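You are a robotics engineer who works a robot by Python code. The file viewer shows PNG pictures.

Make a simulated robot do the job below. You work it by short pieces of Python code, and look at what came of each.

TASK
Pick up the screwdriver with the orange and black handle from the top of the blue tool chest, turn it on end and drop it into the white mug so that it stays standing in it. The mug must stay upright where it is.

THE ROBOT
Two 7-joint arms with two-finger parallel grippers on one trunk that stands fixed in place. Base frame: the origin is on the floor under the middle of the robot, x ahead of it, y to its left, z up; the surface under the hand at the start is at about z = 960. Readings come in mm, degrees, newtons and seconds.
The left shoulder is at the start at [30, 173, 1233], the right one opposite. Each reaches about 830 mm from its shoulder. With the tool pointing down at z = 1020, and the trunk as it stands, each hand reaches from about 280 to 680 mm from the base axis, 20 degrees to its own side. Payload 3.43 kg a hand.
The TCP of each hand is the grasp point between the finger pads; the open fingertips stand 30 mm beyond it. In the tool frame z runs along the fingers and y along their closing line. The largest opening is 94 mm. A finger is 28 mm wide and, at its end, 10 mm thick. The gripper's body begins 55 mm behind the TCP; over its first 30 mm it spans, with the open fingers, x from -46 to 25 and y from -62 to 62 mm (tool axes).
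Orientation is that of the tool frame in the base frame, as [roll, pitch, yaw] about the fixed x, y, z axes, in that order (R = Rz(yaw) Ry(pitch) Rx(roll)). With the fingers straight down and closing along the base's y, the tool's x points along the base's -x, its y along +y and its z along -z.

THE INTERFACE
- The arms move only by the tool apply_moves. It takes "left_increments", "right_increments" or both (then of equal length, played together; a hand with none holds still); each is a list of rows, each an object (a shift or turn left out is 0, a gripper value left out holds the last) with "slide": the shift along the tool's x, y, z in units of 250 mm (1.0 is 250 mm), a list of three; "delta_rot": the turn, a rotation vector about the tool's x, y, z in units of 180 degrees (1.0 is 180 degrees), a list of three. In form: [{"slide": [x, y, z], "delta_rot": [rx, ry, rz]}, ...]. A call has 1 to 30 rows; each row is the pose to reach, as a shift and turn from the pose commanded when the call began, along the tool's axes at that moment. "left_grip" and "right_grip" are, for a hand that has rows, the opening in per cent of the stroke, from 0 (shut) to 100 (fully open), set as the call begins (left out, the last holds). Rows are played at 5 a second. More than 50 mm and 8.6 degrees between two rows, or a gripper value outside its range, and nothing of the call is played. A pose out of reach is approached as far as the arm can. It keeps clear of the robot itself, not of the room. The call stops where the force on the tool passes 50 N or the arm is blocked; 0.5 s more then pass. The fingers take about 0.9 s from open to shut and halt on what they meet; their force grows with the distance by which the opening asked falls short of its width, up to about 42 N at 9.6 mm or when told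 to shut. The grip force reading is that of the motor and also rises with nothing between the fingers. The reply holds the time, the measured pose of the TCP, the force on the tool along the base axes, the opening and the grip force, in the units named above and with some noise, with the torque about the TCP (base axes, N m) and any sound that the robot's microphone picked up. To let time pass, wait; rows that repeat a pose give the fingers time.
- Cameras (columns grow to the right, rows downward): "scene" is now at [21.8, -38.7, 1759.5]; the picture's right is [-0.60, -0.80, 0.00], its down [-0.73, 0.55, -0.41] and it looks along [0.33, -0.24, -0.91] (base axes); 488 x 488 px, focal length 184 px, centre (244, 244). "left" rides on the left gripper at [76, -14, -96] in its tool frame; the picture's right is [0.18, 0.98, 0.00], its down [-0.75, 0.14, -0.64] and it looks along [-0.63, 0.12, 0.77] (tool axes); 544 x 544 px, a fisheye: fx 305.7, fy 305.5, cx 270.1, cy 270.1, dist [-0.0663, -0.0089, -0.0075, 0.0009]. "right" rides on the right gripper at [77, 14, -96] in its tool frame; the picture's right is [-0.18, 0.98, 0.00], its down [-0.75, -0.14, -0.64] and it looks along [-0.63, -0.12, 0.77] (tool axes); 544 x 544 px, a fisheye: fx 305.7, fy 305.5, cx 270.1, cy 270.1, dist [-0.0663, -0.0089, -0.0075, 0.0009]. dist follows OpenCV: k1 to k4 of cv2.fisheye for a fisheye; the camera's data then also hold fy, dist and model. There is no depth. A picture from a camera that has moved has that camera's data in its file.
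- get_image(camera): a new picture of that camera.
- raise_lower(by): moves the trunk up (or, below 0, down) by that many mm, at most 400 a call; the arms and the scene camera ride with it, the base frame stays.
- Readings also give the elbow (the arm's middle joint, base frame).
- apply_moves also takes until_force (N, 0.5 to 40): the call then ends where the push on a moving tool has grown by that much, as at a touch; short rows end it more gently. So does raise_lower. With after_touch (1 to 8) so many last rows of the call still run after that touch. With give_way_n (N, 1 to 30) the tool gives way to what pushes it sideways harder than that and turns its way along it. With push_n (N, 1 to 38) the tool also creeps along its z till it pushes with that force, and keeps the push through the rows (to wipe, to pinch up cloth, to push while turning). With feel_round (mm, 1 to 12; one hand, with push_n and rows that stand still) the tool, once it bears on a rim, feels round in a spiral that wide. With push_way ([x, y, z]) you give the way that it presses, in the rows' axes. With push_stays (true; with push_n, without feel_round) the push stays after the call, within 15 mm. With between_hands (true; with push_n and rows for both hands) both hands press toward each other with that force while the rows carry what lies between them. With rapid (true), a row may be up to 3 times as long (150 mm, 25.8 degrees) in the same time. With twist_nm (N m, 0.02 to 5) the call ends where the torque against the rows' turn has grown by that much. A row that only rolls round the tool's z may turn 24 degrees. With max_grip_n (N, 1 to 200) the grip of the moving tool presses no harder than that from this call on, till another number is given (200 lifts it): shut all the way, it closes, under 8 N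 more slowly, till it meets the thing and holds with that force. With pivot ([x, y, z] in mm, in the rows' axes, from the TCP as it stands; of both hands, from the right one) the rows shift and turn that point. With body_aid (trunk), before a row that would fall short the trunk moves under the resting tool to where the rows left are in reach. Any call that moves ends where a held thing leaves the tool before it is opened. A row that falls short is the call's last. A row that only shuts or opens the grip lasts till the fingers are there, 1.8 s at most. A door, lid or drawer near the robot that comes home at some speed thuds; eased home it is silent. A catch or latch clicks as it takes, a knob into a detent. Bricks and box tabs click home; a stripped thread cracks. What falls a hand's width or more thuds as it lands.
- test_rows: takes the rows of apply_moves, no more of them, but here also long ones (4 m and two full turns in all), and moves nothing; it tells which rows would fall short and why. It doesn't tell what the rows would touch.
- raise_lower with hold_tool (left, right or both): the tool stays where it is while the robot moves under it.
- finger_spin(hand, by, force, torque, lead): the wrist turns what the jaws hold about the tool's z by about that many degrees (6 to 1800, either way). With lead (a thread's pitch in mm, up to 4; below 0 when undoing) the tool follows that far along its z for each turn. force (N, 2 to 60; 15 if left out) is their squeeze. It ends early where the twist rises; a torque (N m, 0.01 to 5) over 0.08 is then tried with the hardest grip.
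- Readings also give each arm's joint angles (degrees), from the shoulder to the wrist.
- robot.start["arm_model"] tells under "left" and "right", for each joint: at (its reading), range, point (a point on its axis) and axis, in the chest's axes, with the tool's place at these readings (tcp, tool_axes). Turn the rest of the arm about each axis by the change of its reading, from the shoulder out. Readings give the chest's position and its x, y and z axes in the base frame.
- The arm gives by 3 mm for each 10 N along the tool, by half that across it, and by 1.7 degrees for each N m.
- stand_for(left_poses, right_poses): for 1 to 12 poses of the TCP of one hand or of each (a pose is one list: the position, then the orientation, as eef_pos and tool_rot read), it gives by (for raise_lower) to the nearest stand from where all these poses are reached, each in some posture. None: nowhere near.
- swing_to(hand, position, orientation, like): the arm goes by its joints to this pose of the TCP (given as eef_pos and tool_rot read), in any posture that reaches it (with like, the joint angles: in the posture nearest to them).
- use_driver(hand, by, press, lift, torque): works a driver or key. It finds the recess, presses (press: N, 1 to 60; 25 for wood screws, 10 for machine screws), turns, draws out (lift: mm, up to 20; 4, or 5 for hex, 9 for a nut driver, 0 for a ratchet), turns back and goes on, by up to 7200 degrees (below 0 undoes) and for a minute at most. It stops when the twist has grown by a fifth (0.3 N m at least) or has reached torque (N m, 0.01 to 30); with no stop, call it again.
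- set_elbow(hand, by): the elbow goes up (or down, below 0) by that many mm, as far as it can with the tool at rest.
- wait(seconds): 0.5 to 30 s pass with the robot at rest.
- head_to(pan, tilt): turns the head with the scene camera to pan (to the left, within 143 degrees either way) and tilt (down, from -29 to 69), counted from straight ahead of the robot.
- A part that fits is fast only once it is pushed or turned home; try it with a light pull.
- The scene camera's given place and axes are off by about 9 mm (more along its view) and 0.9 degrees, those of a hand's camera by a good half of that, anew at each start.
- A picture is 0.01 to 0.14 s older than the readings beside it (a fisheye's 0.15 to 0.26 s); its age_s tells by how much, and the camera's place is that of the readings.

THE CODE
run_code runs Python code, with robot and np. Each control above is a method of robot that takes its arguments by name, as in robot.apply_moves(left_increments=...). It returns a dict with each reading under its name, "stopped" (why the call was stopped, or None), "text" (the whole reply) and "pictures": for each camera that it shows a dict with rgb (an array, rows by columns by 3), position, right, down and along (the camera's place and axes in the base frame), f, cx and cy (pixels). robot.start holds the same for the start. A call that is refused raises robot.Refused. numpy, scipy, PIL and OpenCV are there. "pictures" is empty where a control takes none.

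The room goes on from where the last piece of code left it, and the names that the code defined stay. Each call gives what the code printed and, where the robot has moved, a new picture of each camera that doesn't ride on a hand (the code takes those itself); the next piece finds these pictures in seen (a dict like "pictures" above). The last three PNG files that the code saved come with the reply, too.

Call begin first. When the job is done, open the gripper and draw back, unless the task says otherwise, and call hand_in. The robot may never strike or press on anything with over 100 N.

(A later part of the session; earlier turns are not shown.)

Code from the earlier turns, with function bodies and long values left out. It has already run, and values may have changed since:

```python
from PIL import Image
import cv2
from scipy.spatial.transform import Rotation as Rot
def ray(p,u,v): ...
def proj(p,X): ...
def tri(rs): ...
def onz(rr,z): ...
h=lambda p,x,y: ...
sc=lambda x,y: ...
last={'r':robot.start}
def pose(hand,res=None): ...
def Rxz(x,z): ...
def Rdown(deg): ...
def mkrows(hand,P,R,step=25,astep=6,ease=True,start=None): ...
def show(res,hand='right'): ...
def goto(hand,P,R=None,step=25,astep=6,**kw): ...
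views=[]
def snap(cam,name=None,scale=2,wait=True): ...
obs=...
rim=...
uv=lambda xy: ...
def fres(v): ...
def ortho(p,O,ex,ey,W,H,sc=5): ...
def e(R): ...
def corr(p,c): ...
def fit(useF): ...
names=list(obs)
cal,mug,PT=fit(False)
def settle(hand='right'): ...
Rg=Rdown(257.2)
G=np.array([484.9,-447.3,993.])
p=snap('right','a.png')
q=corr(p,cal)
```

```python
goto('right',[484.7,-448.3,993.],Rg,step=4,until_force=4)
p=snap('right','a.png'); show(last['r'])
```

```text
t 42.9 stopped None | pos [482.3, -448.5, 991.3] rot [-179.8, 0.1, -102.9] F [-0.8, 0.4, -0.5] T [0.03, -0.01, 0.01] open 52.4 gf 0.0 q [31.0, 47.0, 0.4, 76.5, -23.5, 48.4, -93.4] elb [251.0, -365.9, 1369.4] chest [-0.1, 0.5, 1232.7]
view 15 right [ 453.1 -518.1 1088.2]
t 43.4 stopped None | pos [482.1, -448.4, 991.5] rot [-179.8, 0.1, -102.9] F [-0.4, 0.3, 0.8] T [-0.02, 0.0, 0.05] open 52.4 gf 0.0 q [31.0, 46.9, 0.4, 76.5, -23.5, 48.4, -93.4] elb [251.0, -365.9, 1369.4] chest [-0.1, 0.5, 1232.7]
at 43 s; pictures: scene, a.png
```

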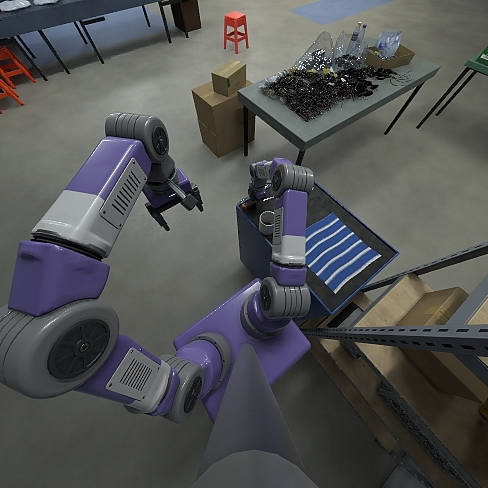

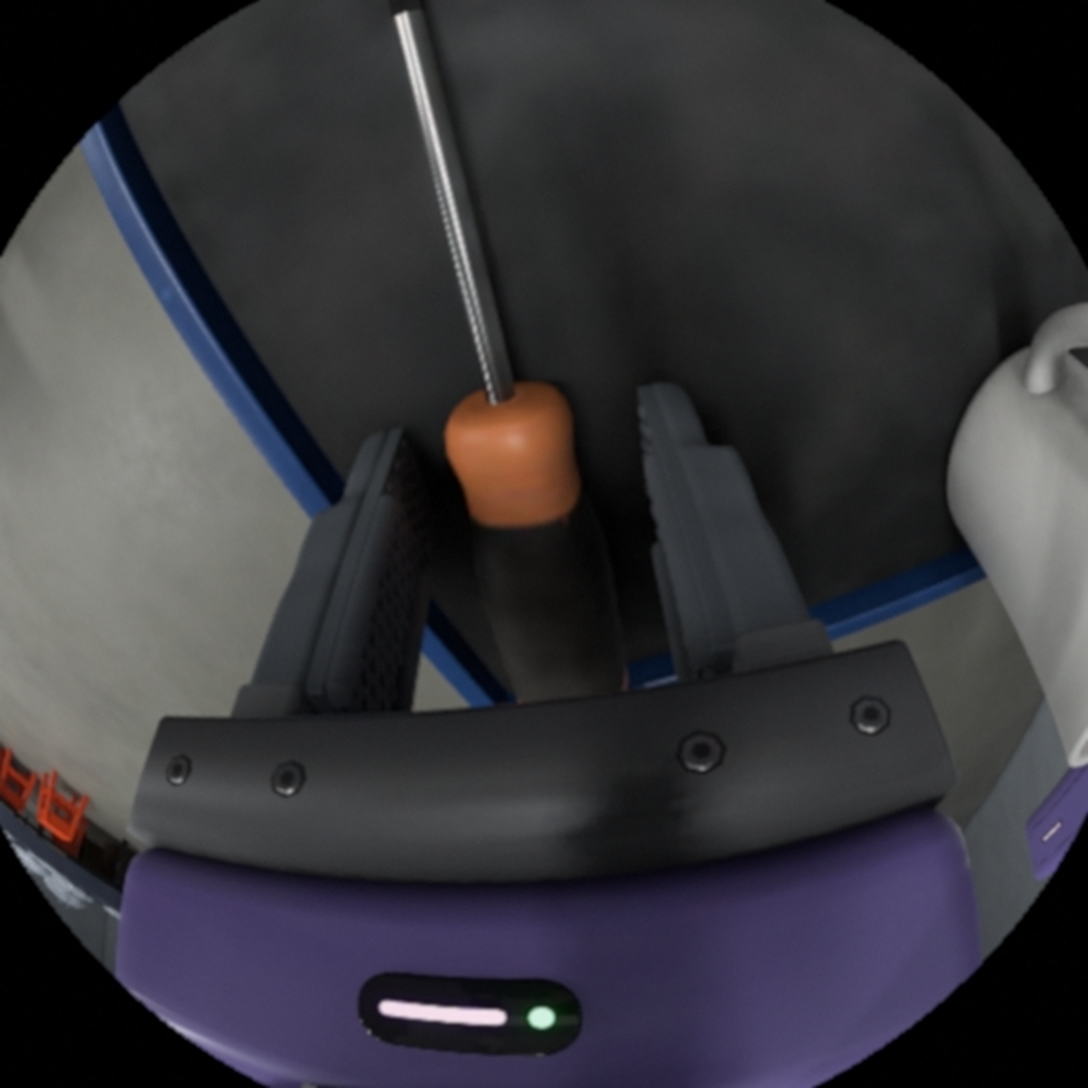

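```python
def hold(hand,n=1,**kw):
    res=robot.apply_moves(**{hand+'_increments':[{'slide':[0,0,0]}]*n},**kw); last['r']=res; show(res,hand); return res
hold('right',8,right_grip=0,max_grip_n=10)
hold('right',4,right_grip=0,max_grip_n=200)
snap('right','a.png')
P,R=pose('right')
goto('right',P+[0,0,40],None,step=6)
snap('right','b.png'); show(last['r'])
```

```text
t 47.2 stopped None | pos [482.3, -448.5, 991.6] rot [-179.8, 0.1, -102.9] F [0.9, -0.2, -0.3] T [0.01, -0.02, 0.01] open 28.9 gf 10.7 q [31.0, 46.9, 0.4, 76.5, -23.5, 48.4, -93.4] elb [251.0, -365.9, 1369.4] chest [-0.1, 0.5, 1232.7]
t 48.1 stopped None | pos [482.3, -448.4, 991.6] rot [-179.8, 0.1, -102.9] F [0.2, 0.4, -0.2] T [0.01, 0.02, 0.02] open 28.3 gf 39.8 q [31.0, 46.9, 0.4, 76.5, -23.5, 48.4, -93.4] elb [251.0, -365.9, 1369.4] chest [-0.1, 0.5, 1232.7]
view 16 right [ 453.2 -518.1 1088.4]
t 50.4 stopped None | pos [483.8, -449.4, 1032.4] rot [-179.8, 0.1, -102.9] F [0.3, -0.3, -0.5] T [0.01, 0.02, 0.04] open 28.3 gf 39.5 q [30.2, 42.6, 1.1, 76.7, -22.8, 52.7, -94.0] elb [239.1, -362.2, 1392.4] chest [-0.2, 0.5, 1232.7]
view 17 right [ 452.3 -519.9 1127.9]
t 50.9 stopped None | pos [483.8, -449.6, 1031.9] rot [-179.8, 0.1, -102.9] F [-0.1, 1.0, -1.5] T [-0.01, -0.01, 0.0] open 28.3 gf 40.1 q [30.3, 42.6, 1.1, 76.7, -22.8, 52.7, -94.0] elb [242.4, -364.3, 1392.3] chest [-0.1, 0.5, 1232.7]
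at 51 s; pictures: scene, a.png, b.png
```

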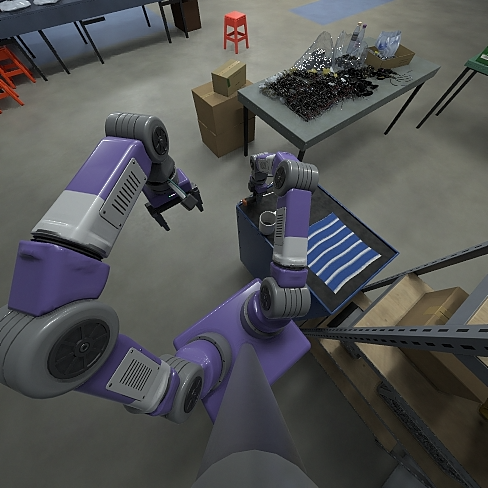

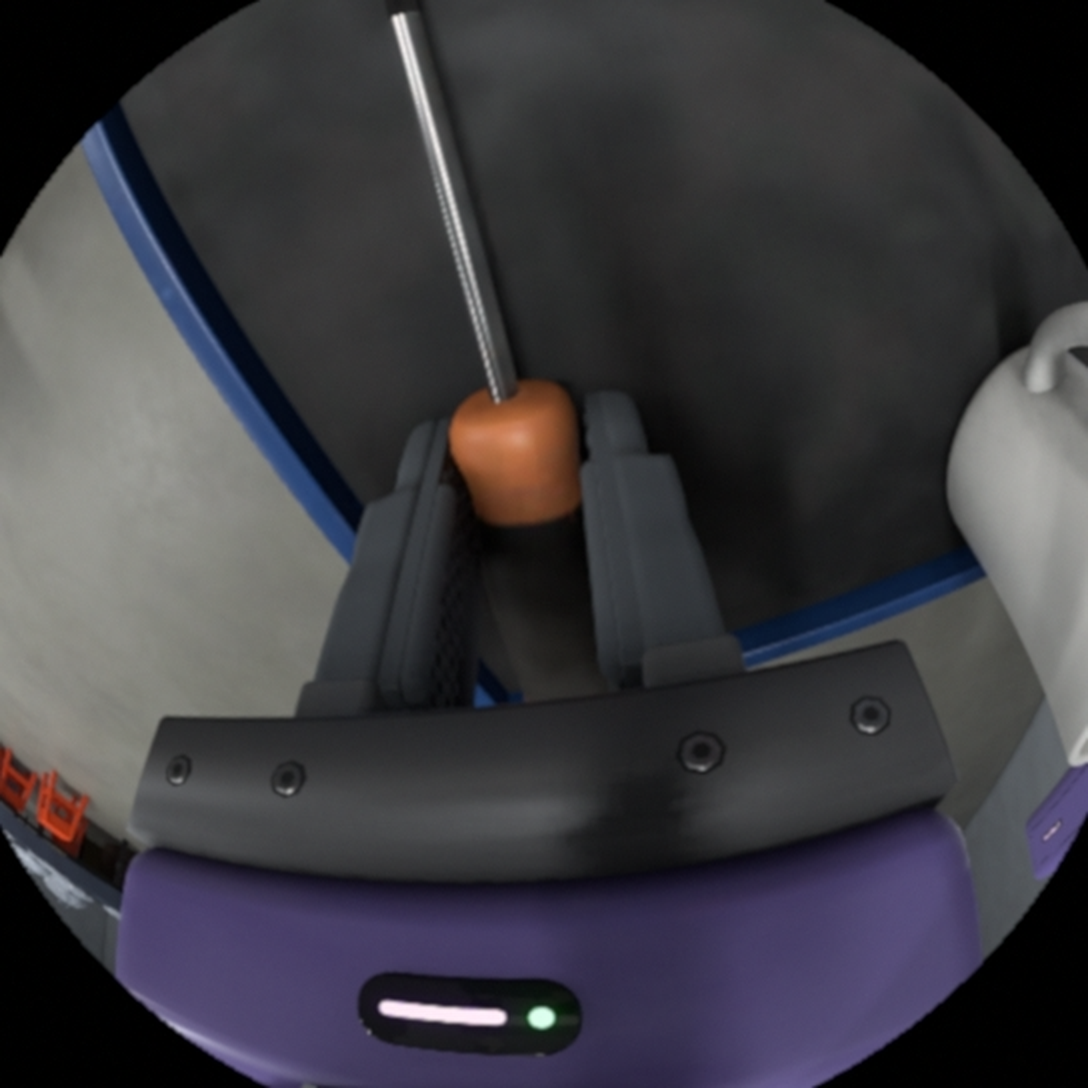

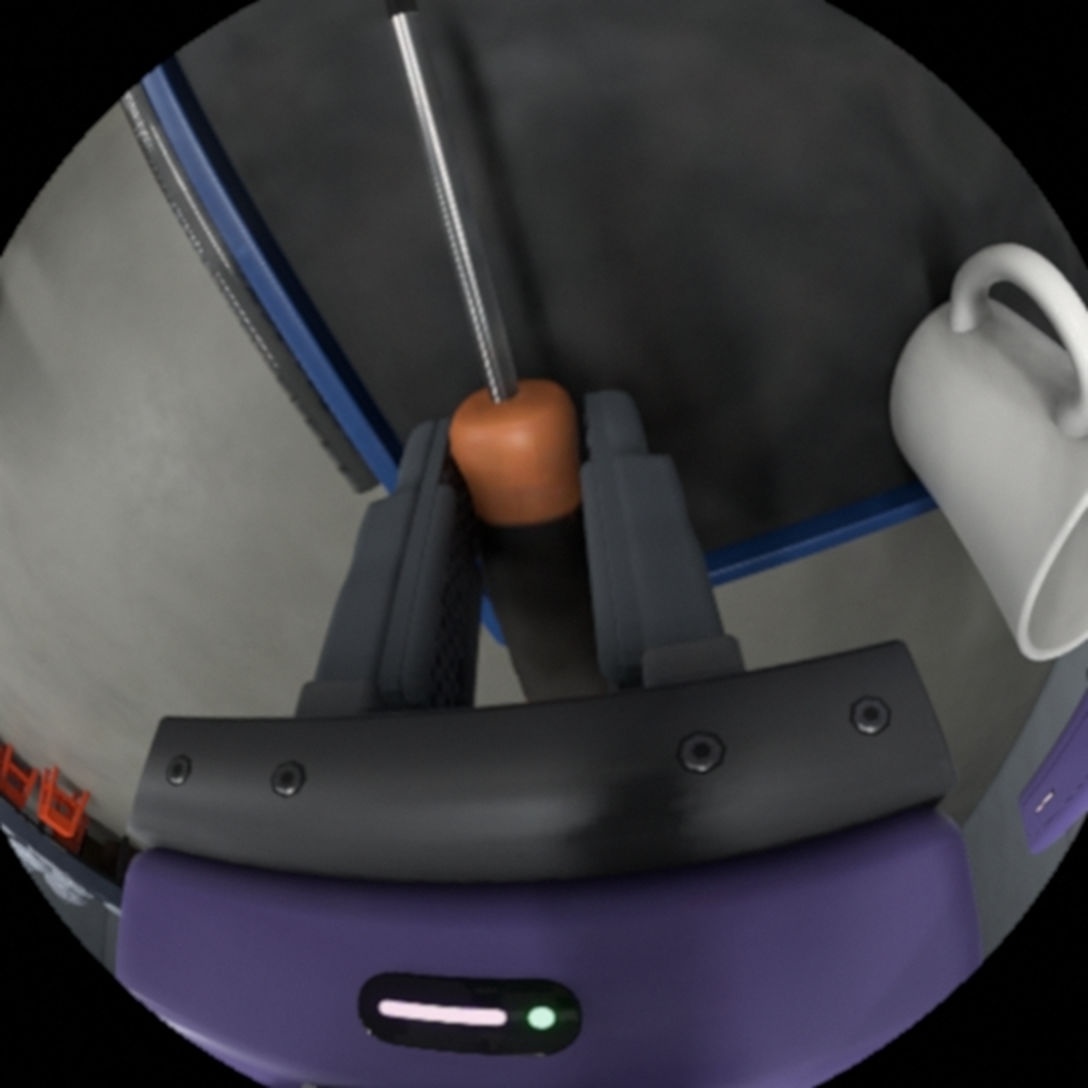

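```python
goto('left',[390,130,1350],None,step=25)
settle()
goto('right',[470,-430,1200],None,step=15); settle()
a=-100
z=np.array([np.cos(np.radians(a)),np.sin(np.radians(a)),0]);Rf=Rxz([0,0,1],z)
print(robot.test_rows(right_increments=mkrows('right',[440,-400,1200],Rf,astep=4))['text'])
```

```text
t 53.1 stopped None | pos [392.8, 130.4, 1350.6] rot [-179.9, 0.0, 179.9] F [-0.5, -0.2, -0.3] T [0.02, -0.01, 0.01] open 93.9 gf 0.0 q [-30.3, 10.5, -9.2, 90.6, -16.9, 86.6, 23.2] elb [115.2, 242.1, 1541.8] chest [0.0, 0.4, 1232.7]
t 53.6 stopped None | pos [483.8, -448.4, 1032.1] rot [-179.8, 0.1, -102.9] F [0.3, 0.2, -1.3] T [0.02, -0.01, -0.01] open 28.3 gf 38.8 q [30.3, 42.6, 1.1, 76.7, -22.8, 52.7, -94.0] elb [242.4, -364.3, 1392.3] chest [0.0, 0.4, 1232.7]
t 56.5 stopped None | pos [471.6, -429.2, 1201.1] rot [-179.8, 0.1, -102.9] F [-0.5, 0.9, -0.6] T [-0.01, -0.01, 0.01] open 28.3 gf 39.0 q [24.5, 26.8, 3.3, 73.9, -20.9, 72.7, -93.6] elb [193.8, -333.4, 1466.6] chest [0.1, 0.3, 1232.7]
t 57.0 stopped None | pos [471.5, -429.4, 1200.8] rot [-179.8, 0.1, -102.9] F [0.5, 0.5, -0.6] T [0.01, -0.01, 0.02] open 28.3 gf 39.4 q [24.5, 26.8, 3.3, 73.9, -20.9, 72.6, -93.6] elb [193.8, -333.4, 1466.6] chest [0.0, 0.4, 1232.7]
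every row is in reach
at 57 s; pictures: scene
```

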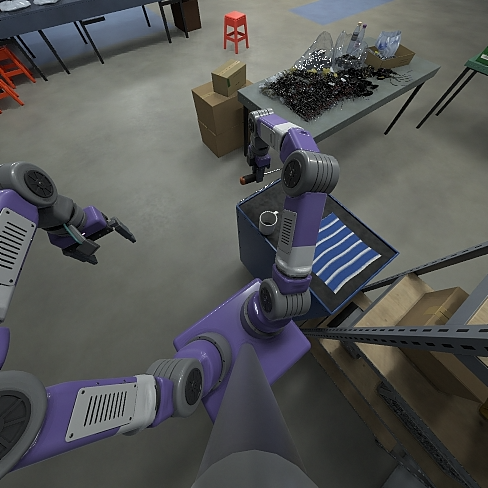

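```python
P0,R0=pose('right')
Rm=R0@Rot.from_rotvec(Rot.from_matrix(R0.T@Rf).as_rotvec()/2).as_matrix()
goto('right',[455,-415,1200],Rm,astep=3.5); settle()
goto('right',[440,-400,1200],Rf,astep=3.5)
snap('right','a.png'); show(last['r'])
snap('left','b.png',wait=False)
```

```text
t 59.9 stopped None | pos [454.7, -416.7, 1200.6] rot [-179.3, -45.0, -101.8] F [-0.3, 0.7, -0.3] T [-0.04, -0.01, 0.01] open 28.3 gf 39.9 q [0.4, 28.5, -9.1, 93.7, -64.2, 74.9, -56.8] elb [212.9, -273.4, 1479.5] chest [0.0, 0.6, 1232.7]
t 60.4 stopped None | pos [454.8, -416.8, 1200.7] rot [-179.3, -44.9, -101.9] F [-0.4, 0.3, -0.4] T [0.02, 0.01, 0.03] open 28.3 gf 39.8 q [0.4, 28.5, -9.1, 93.7, -64.2, 74.9, -56.8] elb [212.9, -273.4, 1479.5] chest [0.0, 0.5, 1232.7]
t 63.3 stopped None | pos [440.5, -397.9, 1200.1] rot [103.3, -89.8, -23.5] F [0.6, 0.2, -0.6] T [0.04, -0.01, 0.0] open 28.3 gf 39.4 q [-11.5, 46.8, -21.2, 101.4, -86.8, 97.6, -32.3] elb [286.4, -207.1, 1432.1] chest [0.2, 0.6, 1232.7]
view 18 right [ 442.2 -300.9 1277.3]
t 63.8 stopped None | pos [440.4, -398.2, 1200.1] rot [137.8, -89.7, -57.9] F [-0.1, -1.0, -1.3] T [0.01, -0.04, -0.02] open 28.3 gf 40.1 q [-11.4, 46.7, -21.1, 101.4, -86.7, 97.6, -32.4] elb [286.4, -207.1, 1432.1] chest [0.1, 0.5, 1232.7]
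view 19 left [ 314.2  117.3 1448.9]
at 64 s; pictures: scene, a.png, b.png
```

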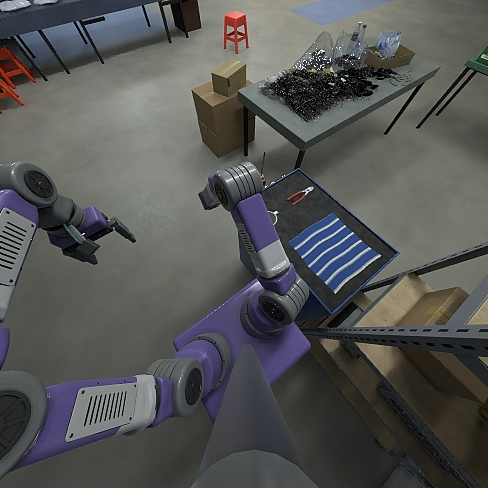

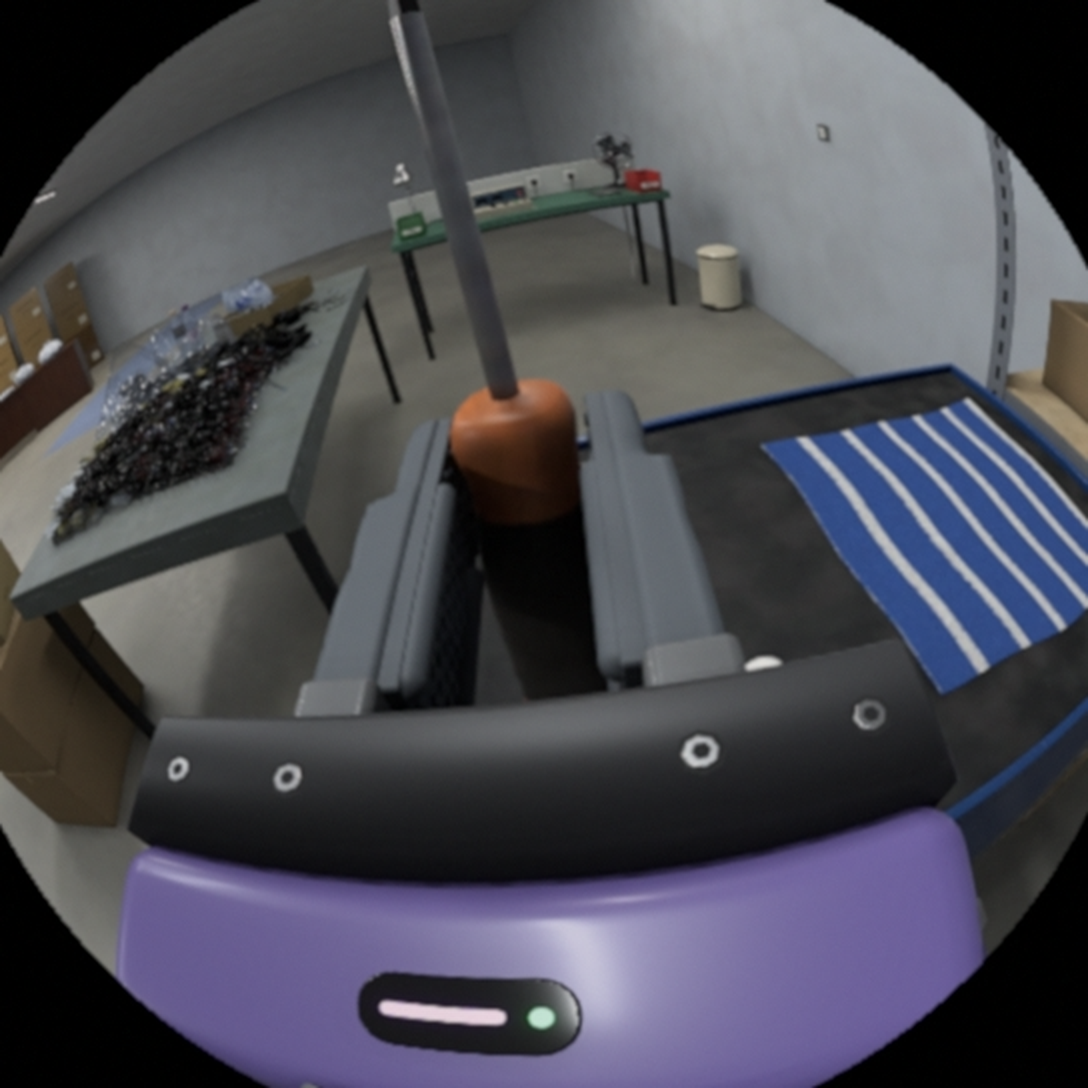

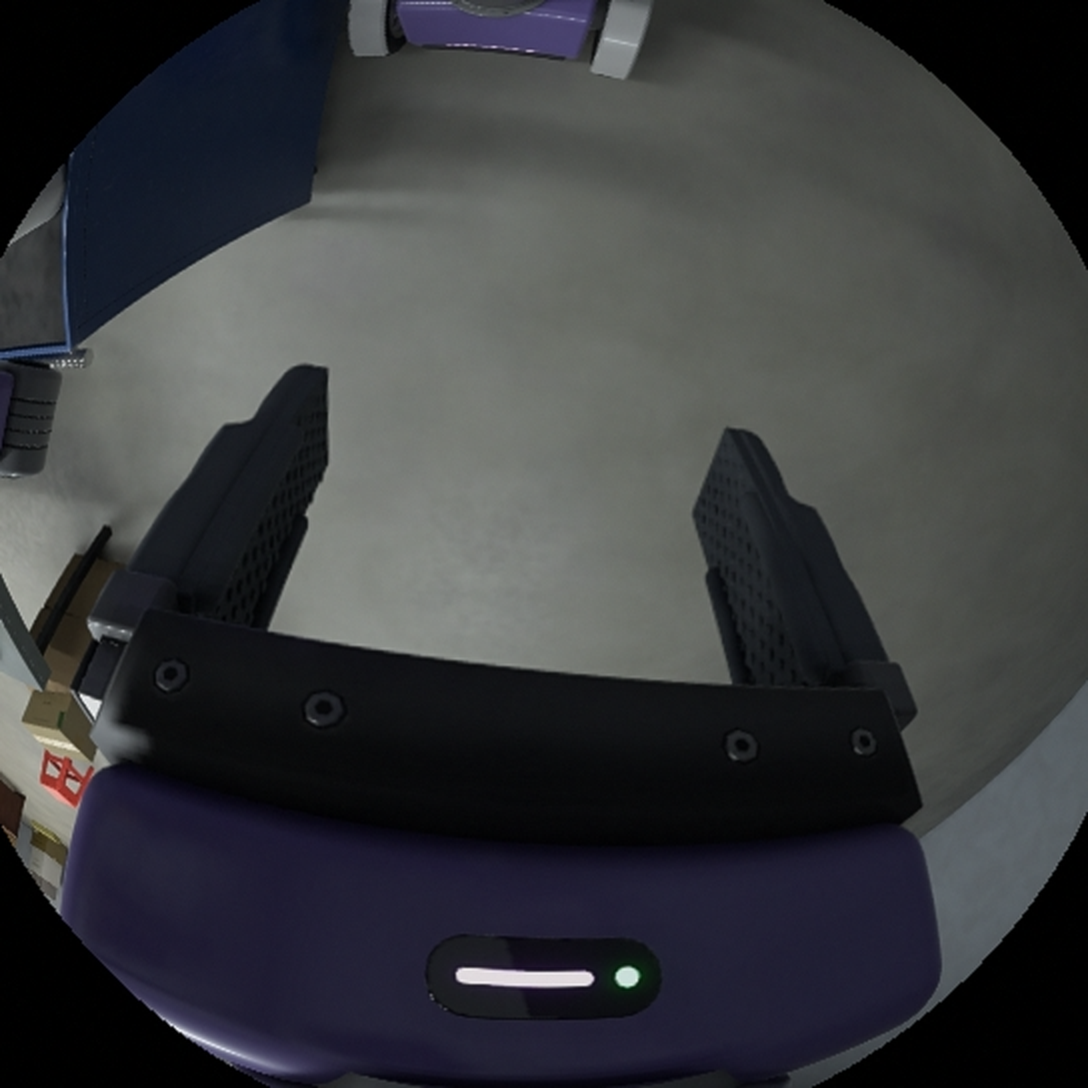

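```python
a=np.radians(-94); pt=np.radians(2)
zf=np.array([np.cos(a)*np.cos(pt),np.sin(a)*np.cos(pt),-np.sin(pt)]);Rf=Rxz([0,0,1],zf)
mid=np.array([-42,0,17.])
def over(zt):
    P=np.r_[mug[:2],0]-Rf@mid; P[2]=zt; return P
print(over(1175))
print(robot.test_rows(right_increments=mkrows('right',over(1175),Rf,step=12))['text'])
goto('right',over(1175),Rf,step=12); settle()
RL=Rxz([1,0,0],[0,-0.95,-0.3])
rows=mkrows('left',[570,-50,1170],RL,astep=7)
print(len(rows),robot.test_rows(left_increments=rows)['text'])
RL2=Rxz([0,0,1],[-0.15,-0.9,-0.3])
rows=mkrows('left',[570,-50,1170],RL2,astep=7)
print(len(rows),robot.test_rows(left_increments=rows)['text'])
```

```text
[ 336.36948146 -379.43982043 1175.        ]
every row is in reach
t 66.1 stopped None | pos [335.4, -378.5, 1173.7] rot [-173.2, -88.1, -100.9] F [0.0, 0.4, -0.1] T [0.0, -0.03, 0.02] open 28.3 gf 39.2 q [-14.9, 39.5, -20.8, 130.6, -88.5, 95.5, -10.8] elb [255.7, -208.2, 1463.0] chest [-0.3, 0.5, 1232.7]
t 66.6 stopped None | pos [335.8, -378.7, 1173.8] rot [-173.4, -88.1, -100.8] F [-0.5, -0.3, -1.2] T [0.05, 0.01, -0.01] open 28.3 gf 39.8 q [-14.9, 39.5, -20.8, 130.4, -88.4, 95.5, -10.9] elb [255.7, -208.2, 1463.0] chest [-0.2, 0.5, 1232.7]
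26 every row is in reach
15 every row is in reach
at 67 s; pictures: scene
```

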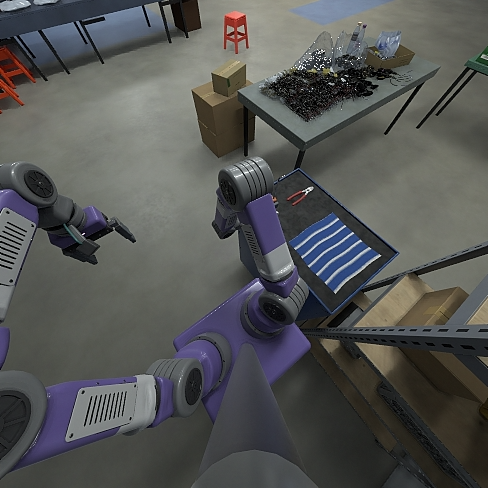

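```python
RL2=Rxz([0,0,1],[-0.1,-0.92,-0.3])
rows=mkrows('left',[570,-70,1100],RL2,step=18,astep=5)
t=robot.test_rows(left_increments=rows)['text'];print(t)
if 'every row' in t:
    goto('left',[570,-70,1100],RL2,step=18,astep=5)
    snap('left','a.png'); snap('right','b.png',wait=False); show(last['r'])
```

```text
every row is in reach
t 71.5 stopped None | pos [566.8, -71.3, 1100.4] rot [179.6, -71.9, -96.2] F [-0.2, -0.4, 0.1] T [-0.03, -0.01, 0.02] open 93.9 gf 0.0 q [-2.0, 68.6, 0.9, 62.4, 56.0, 69.3, 56.5] elb [342.7, 189.0, 1318.2] chest [-0.2, 0.5, 1232.7]
view 20 left [ 590.1   -6.1 1202.2]
view 21 right [ 327.7 -284.2 1253.8]
t 72.0 stopped None | pos [335.5, -378.8, 1173.5] rot [-173.6, -88.1, -100.6] F [0.6, -0.6, 0.3] T [0.01, -0.03, 0.02] open 28.2 gf 39.1 q [-14.8, 39.5, -20.9, 130.5, -88.4, 95.5, -10.9] elb [255.7, -208.2, 1463.0] chest [-0.2, 0.5, 1232.7]
at 72 s; pictures: scene, a.png, b.png
```

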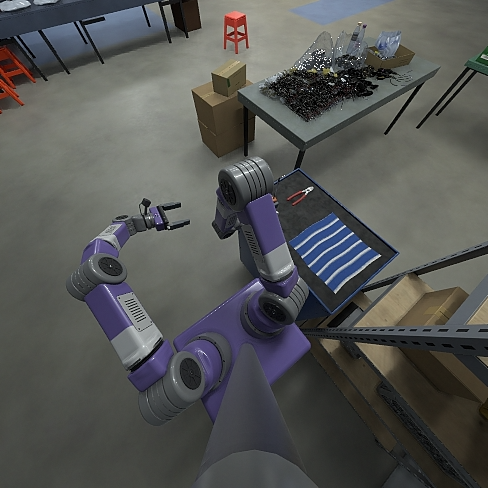

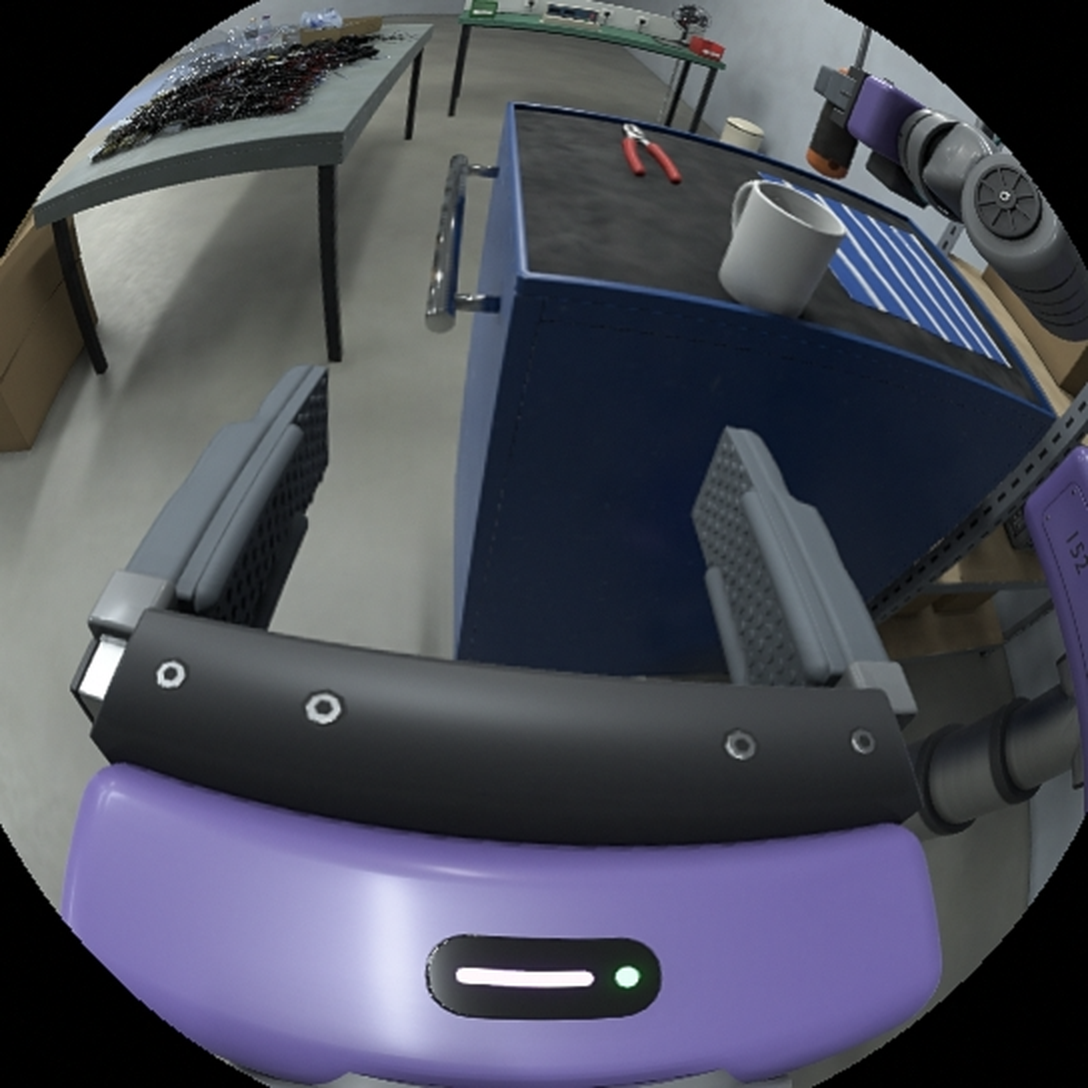

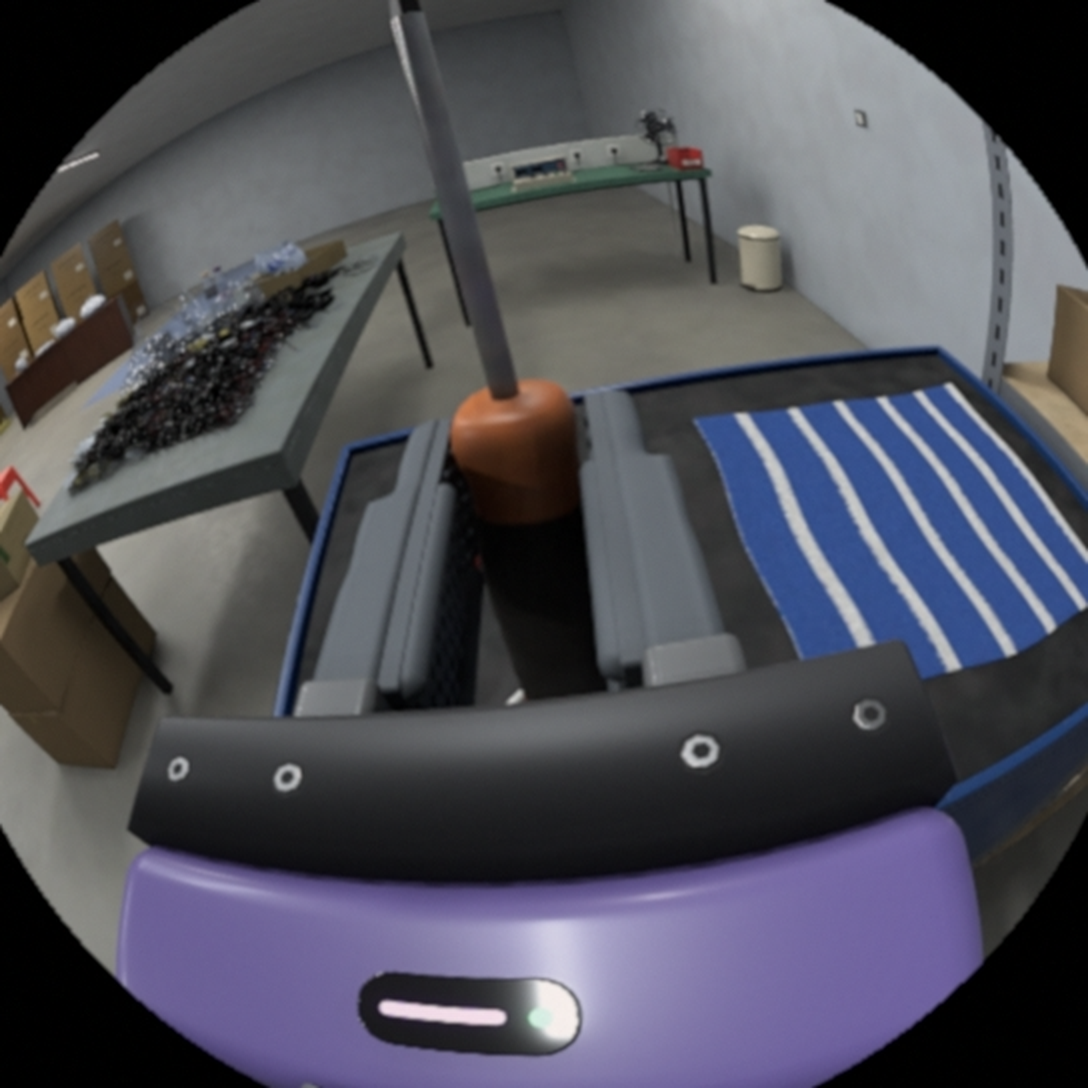

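```python
def side(name,overlay=True):
    p=snap('left')
    c=proj(p,[mug[0],mug[1],1065])[0]; W=80; S=6
    x0=int(c[0]-W);y0=max(0,int(c[1]-W))
    im=np.array(Image.fromarray(p['rgb']).crop((x0,y0,x0+2*W,y0+2*W)).resize((2*W*S,2*W*S),Image.LANCZOS))
    if overlay:
        def dots(X,col):
            for u,v in proj(p,X): cv2.circle(im,(int((u-x0+.5)*S),int((v-y0+.5)*S)),2,col,-1)
        t=np.linspace(0,2*np.pi,40)
        dots(np.stack([mug[0]+mug[3]*np.cos(t),mug[1]+mug[3]*np.sin(t),mug[2]+0*t],1),(255,0,0))
        P,R=pose('right')
        dots([P+R@np.array([s,0,19.5+s*0.06]) for s in np.arange(-84,121,6)],(0,255,0))
    Image.fromarray(im).save(name); return p
goto('right',over(1148),Rf,step=5,until_force=3)
side('a.png'); show(last['r'])
```

```text
t 73.6 stopped None | pos [335.6, -381.5, 1150.6] rot [173.6, -87.8, -87.3] F [-0.7, -0.3, -2.2] T [0.04, 0.01, 0.0] open 28.2 gf 39.0 q [-13.2, 43.6, -20.7, 129.9, -88.9, 94.0, -7.8] elb [274.3, -204.1, 1443.0] chest [-0.1, 0.5, 1232.7]
view 22 left [ 590.3   -6.2 1202. ]
t 74.1 stopped None | pos [335.6, -381.7, 1150.7] rot [173.8, -87.9, -87.5] F [0.5, 0.3, -0.3] T [-0.02, 0.0, 0.01] open 28.2 gf 39.4 q [-13.2, 43.5, -20.7, 129.9, -88.9, 94.0, -7.8] elb [274.3, -204.1, 1443.0] chest [0.0, 0.5, 1232.7]
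at 74 s; pictures: scene, a.png
```

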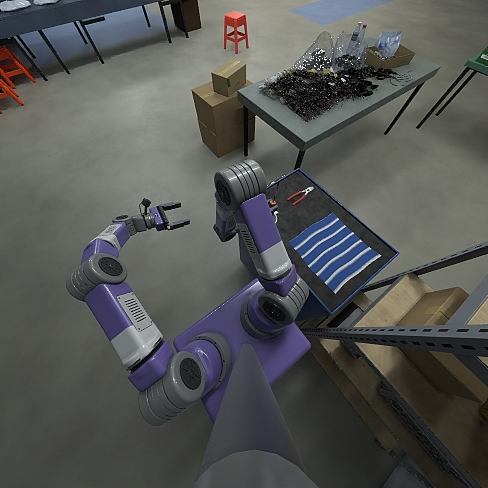

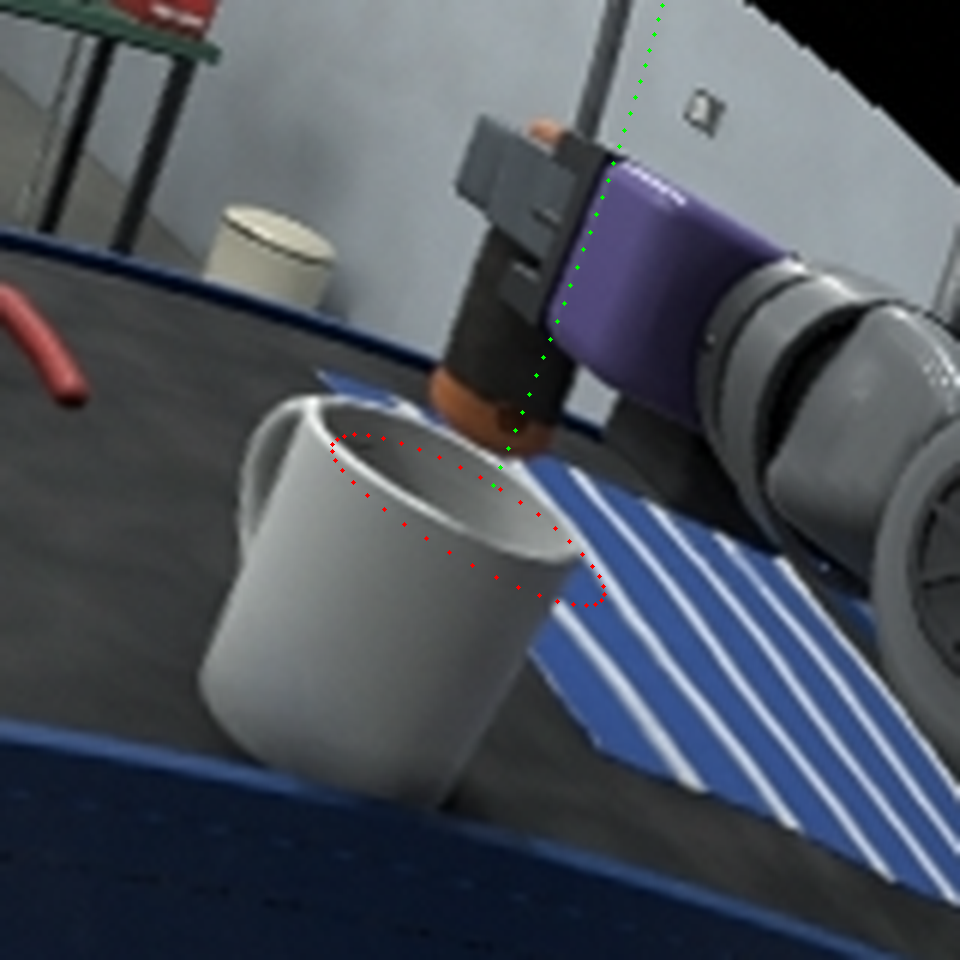

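```python
goto('right',over(1120),Rf,step=3,until_force=3)
side('a.png',False); show(last['r'])
if abs(last['r']['right_eef_pos'][2]-1120)<5:
    goto('right',over(1085),Rf,step=3,until_force=3)
    side('b.png',False); show(last['r'])
    snap('right','c.png',wait=False)
```

```text
t 76.6 stopped None | pos [336.7, -379.3, 1118.8] rot [-173.0, -88.1, -100.7] F [0.4, 0.4, -0.5] T [0.01, -0.02, -0.03] open 28.2 gf 39.0 q [-11.6, 49.7, -20.2, 127.7, -88.3, 93.0, -3.3] elb [297.8, -197.5, 1420.8] chest [0.1, 0.4, 1232.7]
view 23 left [ 590.3   -6.3 1202. ]
t 77.1 stopped None | pos [336.5, -379.2, 1118.8] rot [-174.1, -88.0, -99.5] F [-0.2, -0.6, 0.2] T [-0.01, -0.01, 0.03] open 28.2 gf 39.4 q [-11.6, 49.7, -20.2, 127.8, -88.3, 93.0, -3.3] elb [293.9, -198.6, 1418.9] chest [0.0, 0.4, 1232.7]
t 79.8 stopped None | pos [336.6, -378.3, 1084.0] rot [-174.1, -88.1, -100.0] F [0.5, -0.2, -1.3] T [-0.02, 0.01, -0.02] open 28.2 gf 39.3 q [-9.4, 56.1, -19.9, 124.7, -87.7, 91.8, 0.2] elb [317.8, -192.6, 1388.1] chest [-0.1, 0.4, 1232.7]
view 24 left [ 590.3   -6.2 1202. ]
t 80.3 stopped None | pos [336.7, -378.1, 1084.2] rot [-175.0, -88.2, -99.3] F [0.1, -1.1, -1.1] T [0.03, 0.0, 0.04] open 28.2 gf 38.5 q [-9.4, 56.0, -19.9, 124.8, -87.7, 91.8, 0.1] elb [317.8, -192.6, 1388.1] chest [0.0, 0.4, 1232.7]
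view 25 right [ 328.9 -284.4 1164.3]
at 80 s; pictures: scene, a.png, b.png, c.png
```

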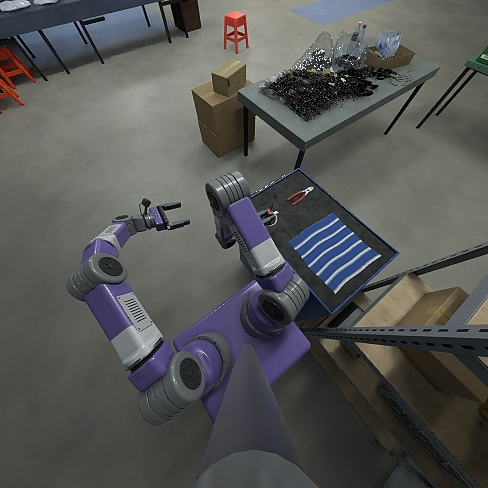

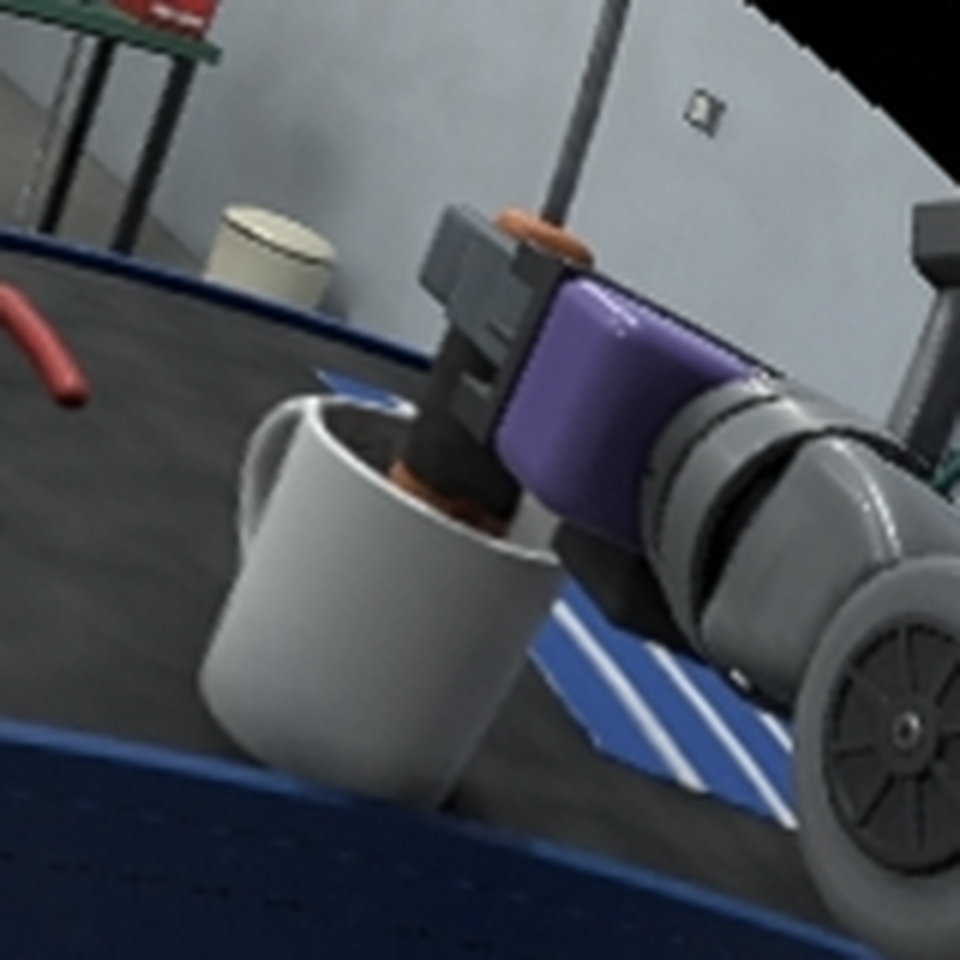

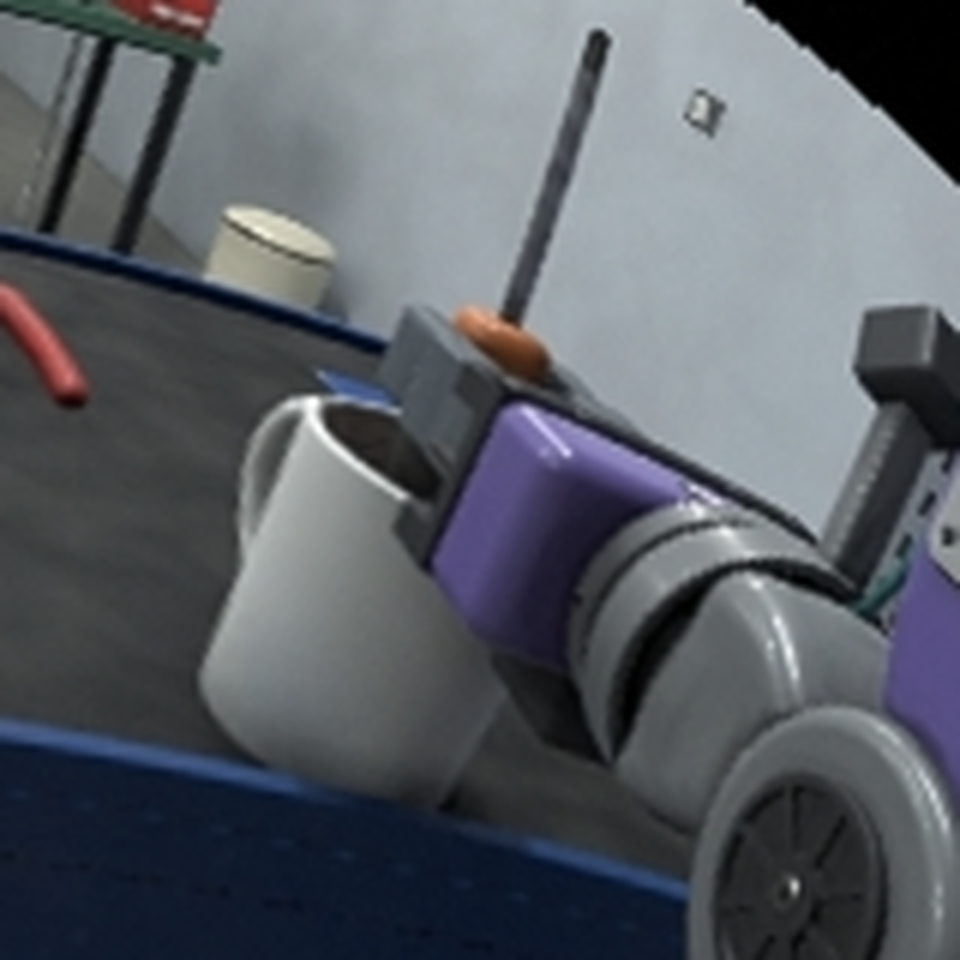

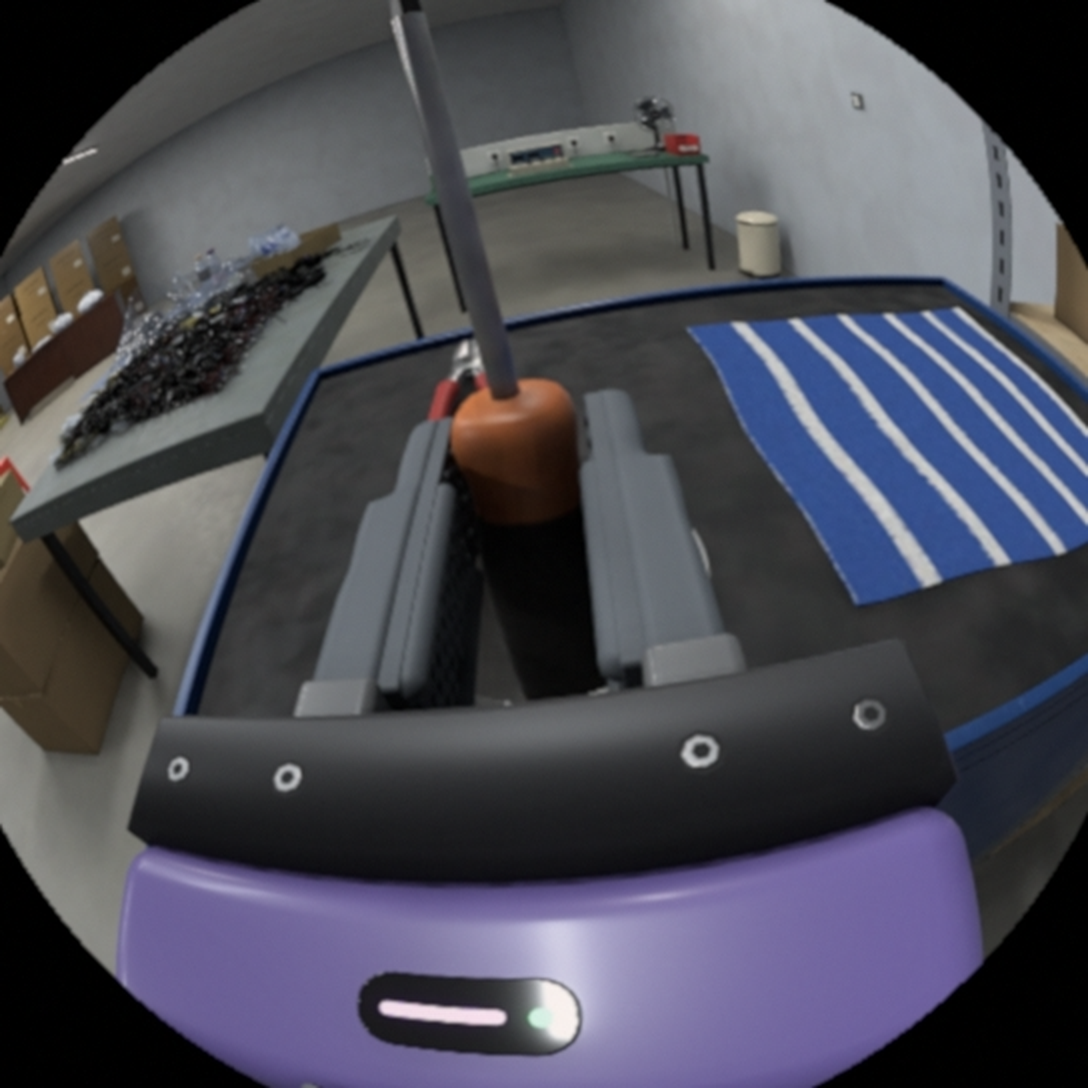

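```python
res=goto('right',over(1075),Rf,step=1.5,until_force=2.5)
side('a.png',False); show(last['r'])
if res['stopped'] is None:
    hold('right',6,right_grip=40)
    settle()
    hold('right',6,right_grip=65)
    hold('right',6,right_grip=100)
    side('b.png',False); show(last['r'])
    snap('right','c.png',wait=False)
```

```text
t 82.1 stopped None | pos [337.4, -380.4, 1074.6] rot [173.1, -87.8, -87.3] F [-0.3, 0.6, -1.2] T [0.02, -0.02, 0.0] open 28.2 gf 38.8 q [-7.9, 57.4, -18.8, 124.0, -88.2, 92.1, 0.7] elb [318.4, -195.5, 1378.0] chest [-0.0, -0.1, 1233.4]
view 26 left [ 590.3   -6.2 1202. ]
t 82.6 stopped None | pos [337.4, -380.5, 1074.7] rot [173.7, -87.8, -87.9] F [0.3, 0.2, -1.4] T [0.02, -0.02, 0.02] open 28.2 gf 39.4 q [-7.9, 57.4, -18.8, 124.0, -88.2, 92.1, 0.7] elb [317.9, -195.8, 1380.3] chest [-0.0, -0.1, 1233.4]
t 84.4 stopped None | pos [337.4, -380.5, 1074.7] rot [173.8, -87.8, -88.0] F [-1.0, -0.1, 0.6] T [0.03, 0.0, 0.02] open 37.5 gf 0.0 q [-7.9, 57.4, -18.8, 124.0, -88.2, 92.1, 0.7] elb [317.9, -195.8, 1380.3] chest [-0.1, -0.1, 1233.4]
t 84.9 stopped None | pos [337.4, -380.5, 1074.7] rot [173.9, -87.9, -88.1] F [-0.4, 0.0, -0.2] T [0.0, 0.02, 0.02] open 37.5 gf 0.1 q [-7.9, 57.4, -18.8, 124.0, -88.2, 92.1, 0.7] elb [318.0, -198.8, 1378.3] chest [-0.1, -0.1, 1233.4]
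t 86.7 stopped None | pos [337.4, -380.5, 1074.7] rot [173.9, -87.9, -88.1] F [-0.4, -0.2, 0.0] T [0.02, 0.03, -0.01] open 61.1 gf 0.1 q [-7.9, 57.4, -18.8, 124.0, -88.2, 92.1, 0.7] elb [318.0, -198.8, 1378.3] chest [-0.1, -0.1, 1233.4]
t 88.7 stopped None | pos [337.4, -380.5, 1074.7] rot [173.9, -87.9, -88.1] F [-0.3, 0.5, 0.8] T [0.01, 0.01, 0.02] open 94.0 gf 0.1 q [-7.9, 57.4, -18.8, 124.0, -88.2, 92.1, 0.7] elb [318.0, -198.8, 1378.3] chest [-0.1, -0.1, 1233.4]
view 27 left [ 590.2   -6.2 1202. ]
t 89.2 stopped None | pos [337.4, -380.5, 1074.7] rot [173.9, -87.9, -88.1] F [-0.8, -0.2, -0.8] T [-0.02, 0.04, -0.01] open 94.0 gf 0.1 q [-7.9, 57.4, -18.8, 124.0, -88.2, 92.1, 0.7] elb [318.0, -198.8, 1378.3] chest [-0.1, -0.1, 1233.4]
view 28 right [ 329.1 -285.  1155.1]
at 89 s; pictures: scene, a.png, b.png, c.png
```

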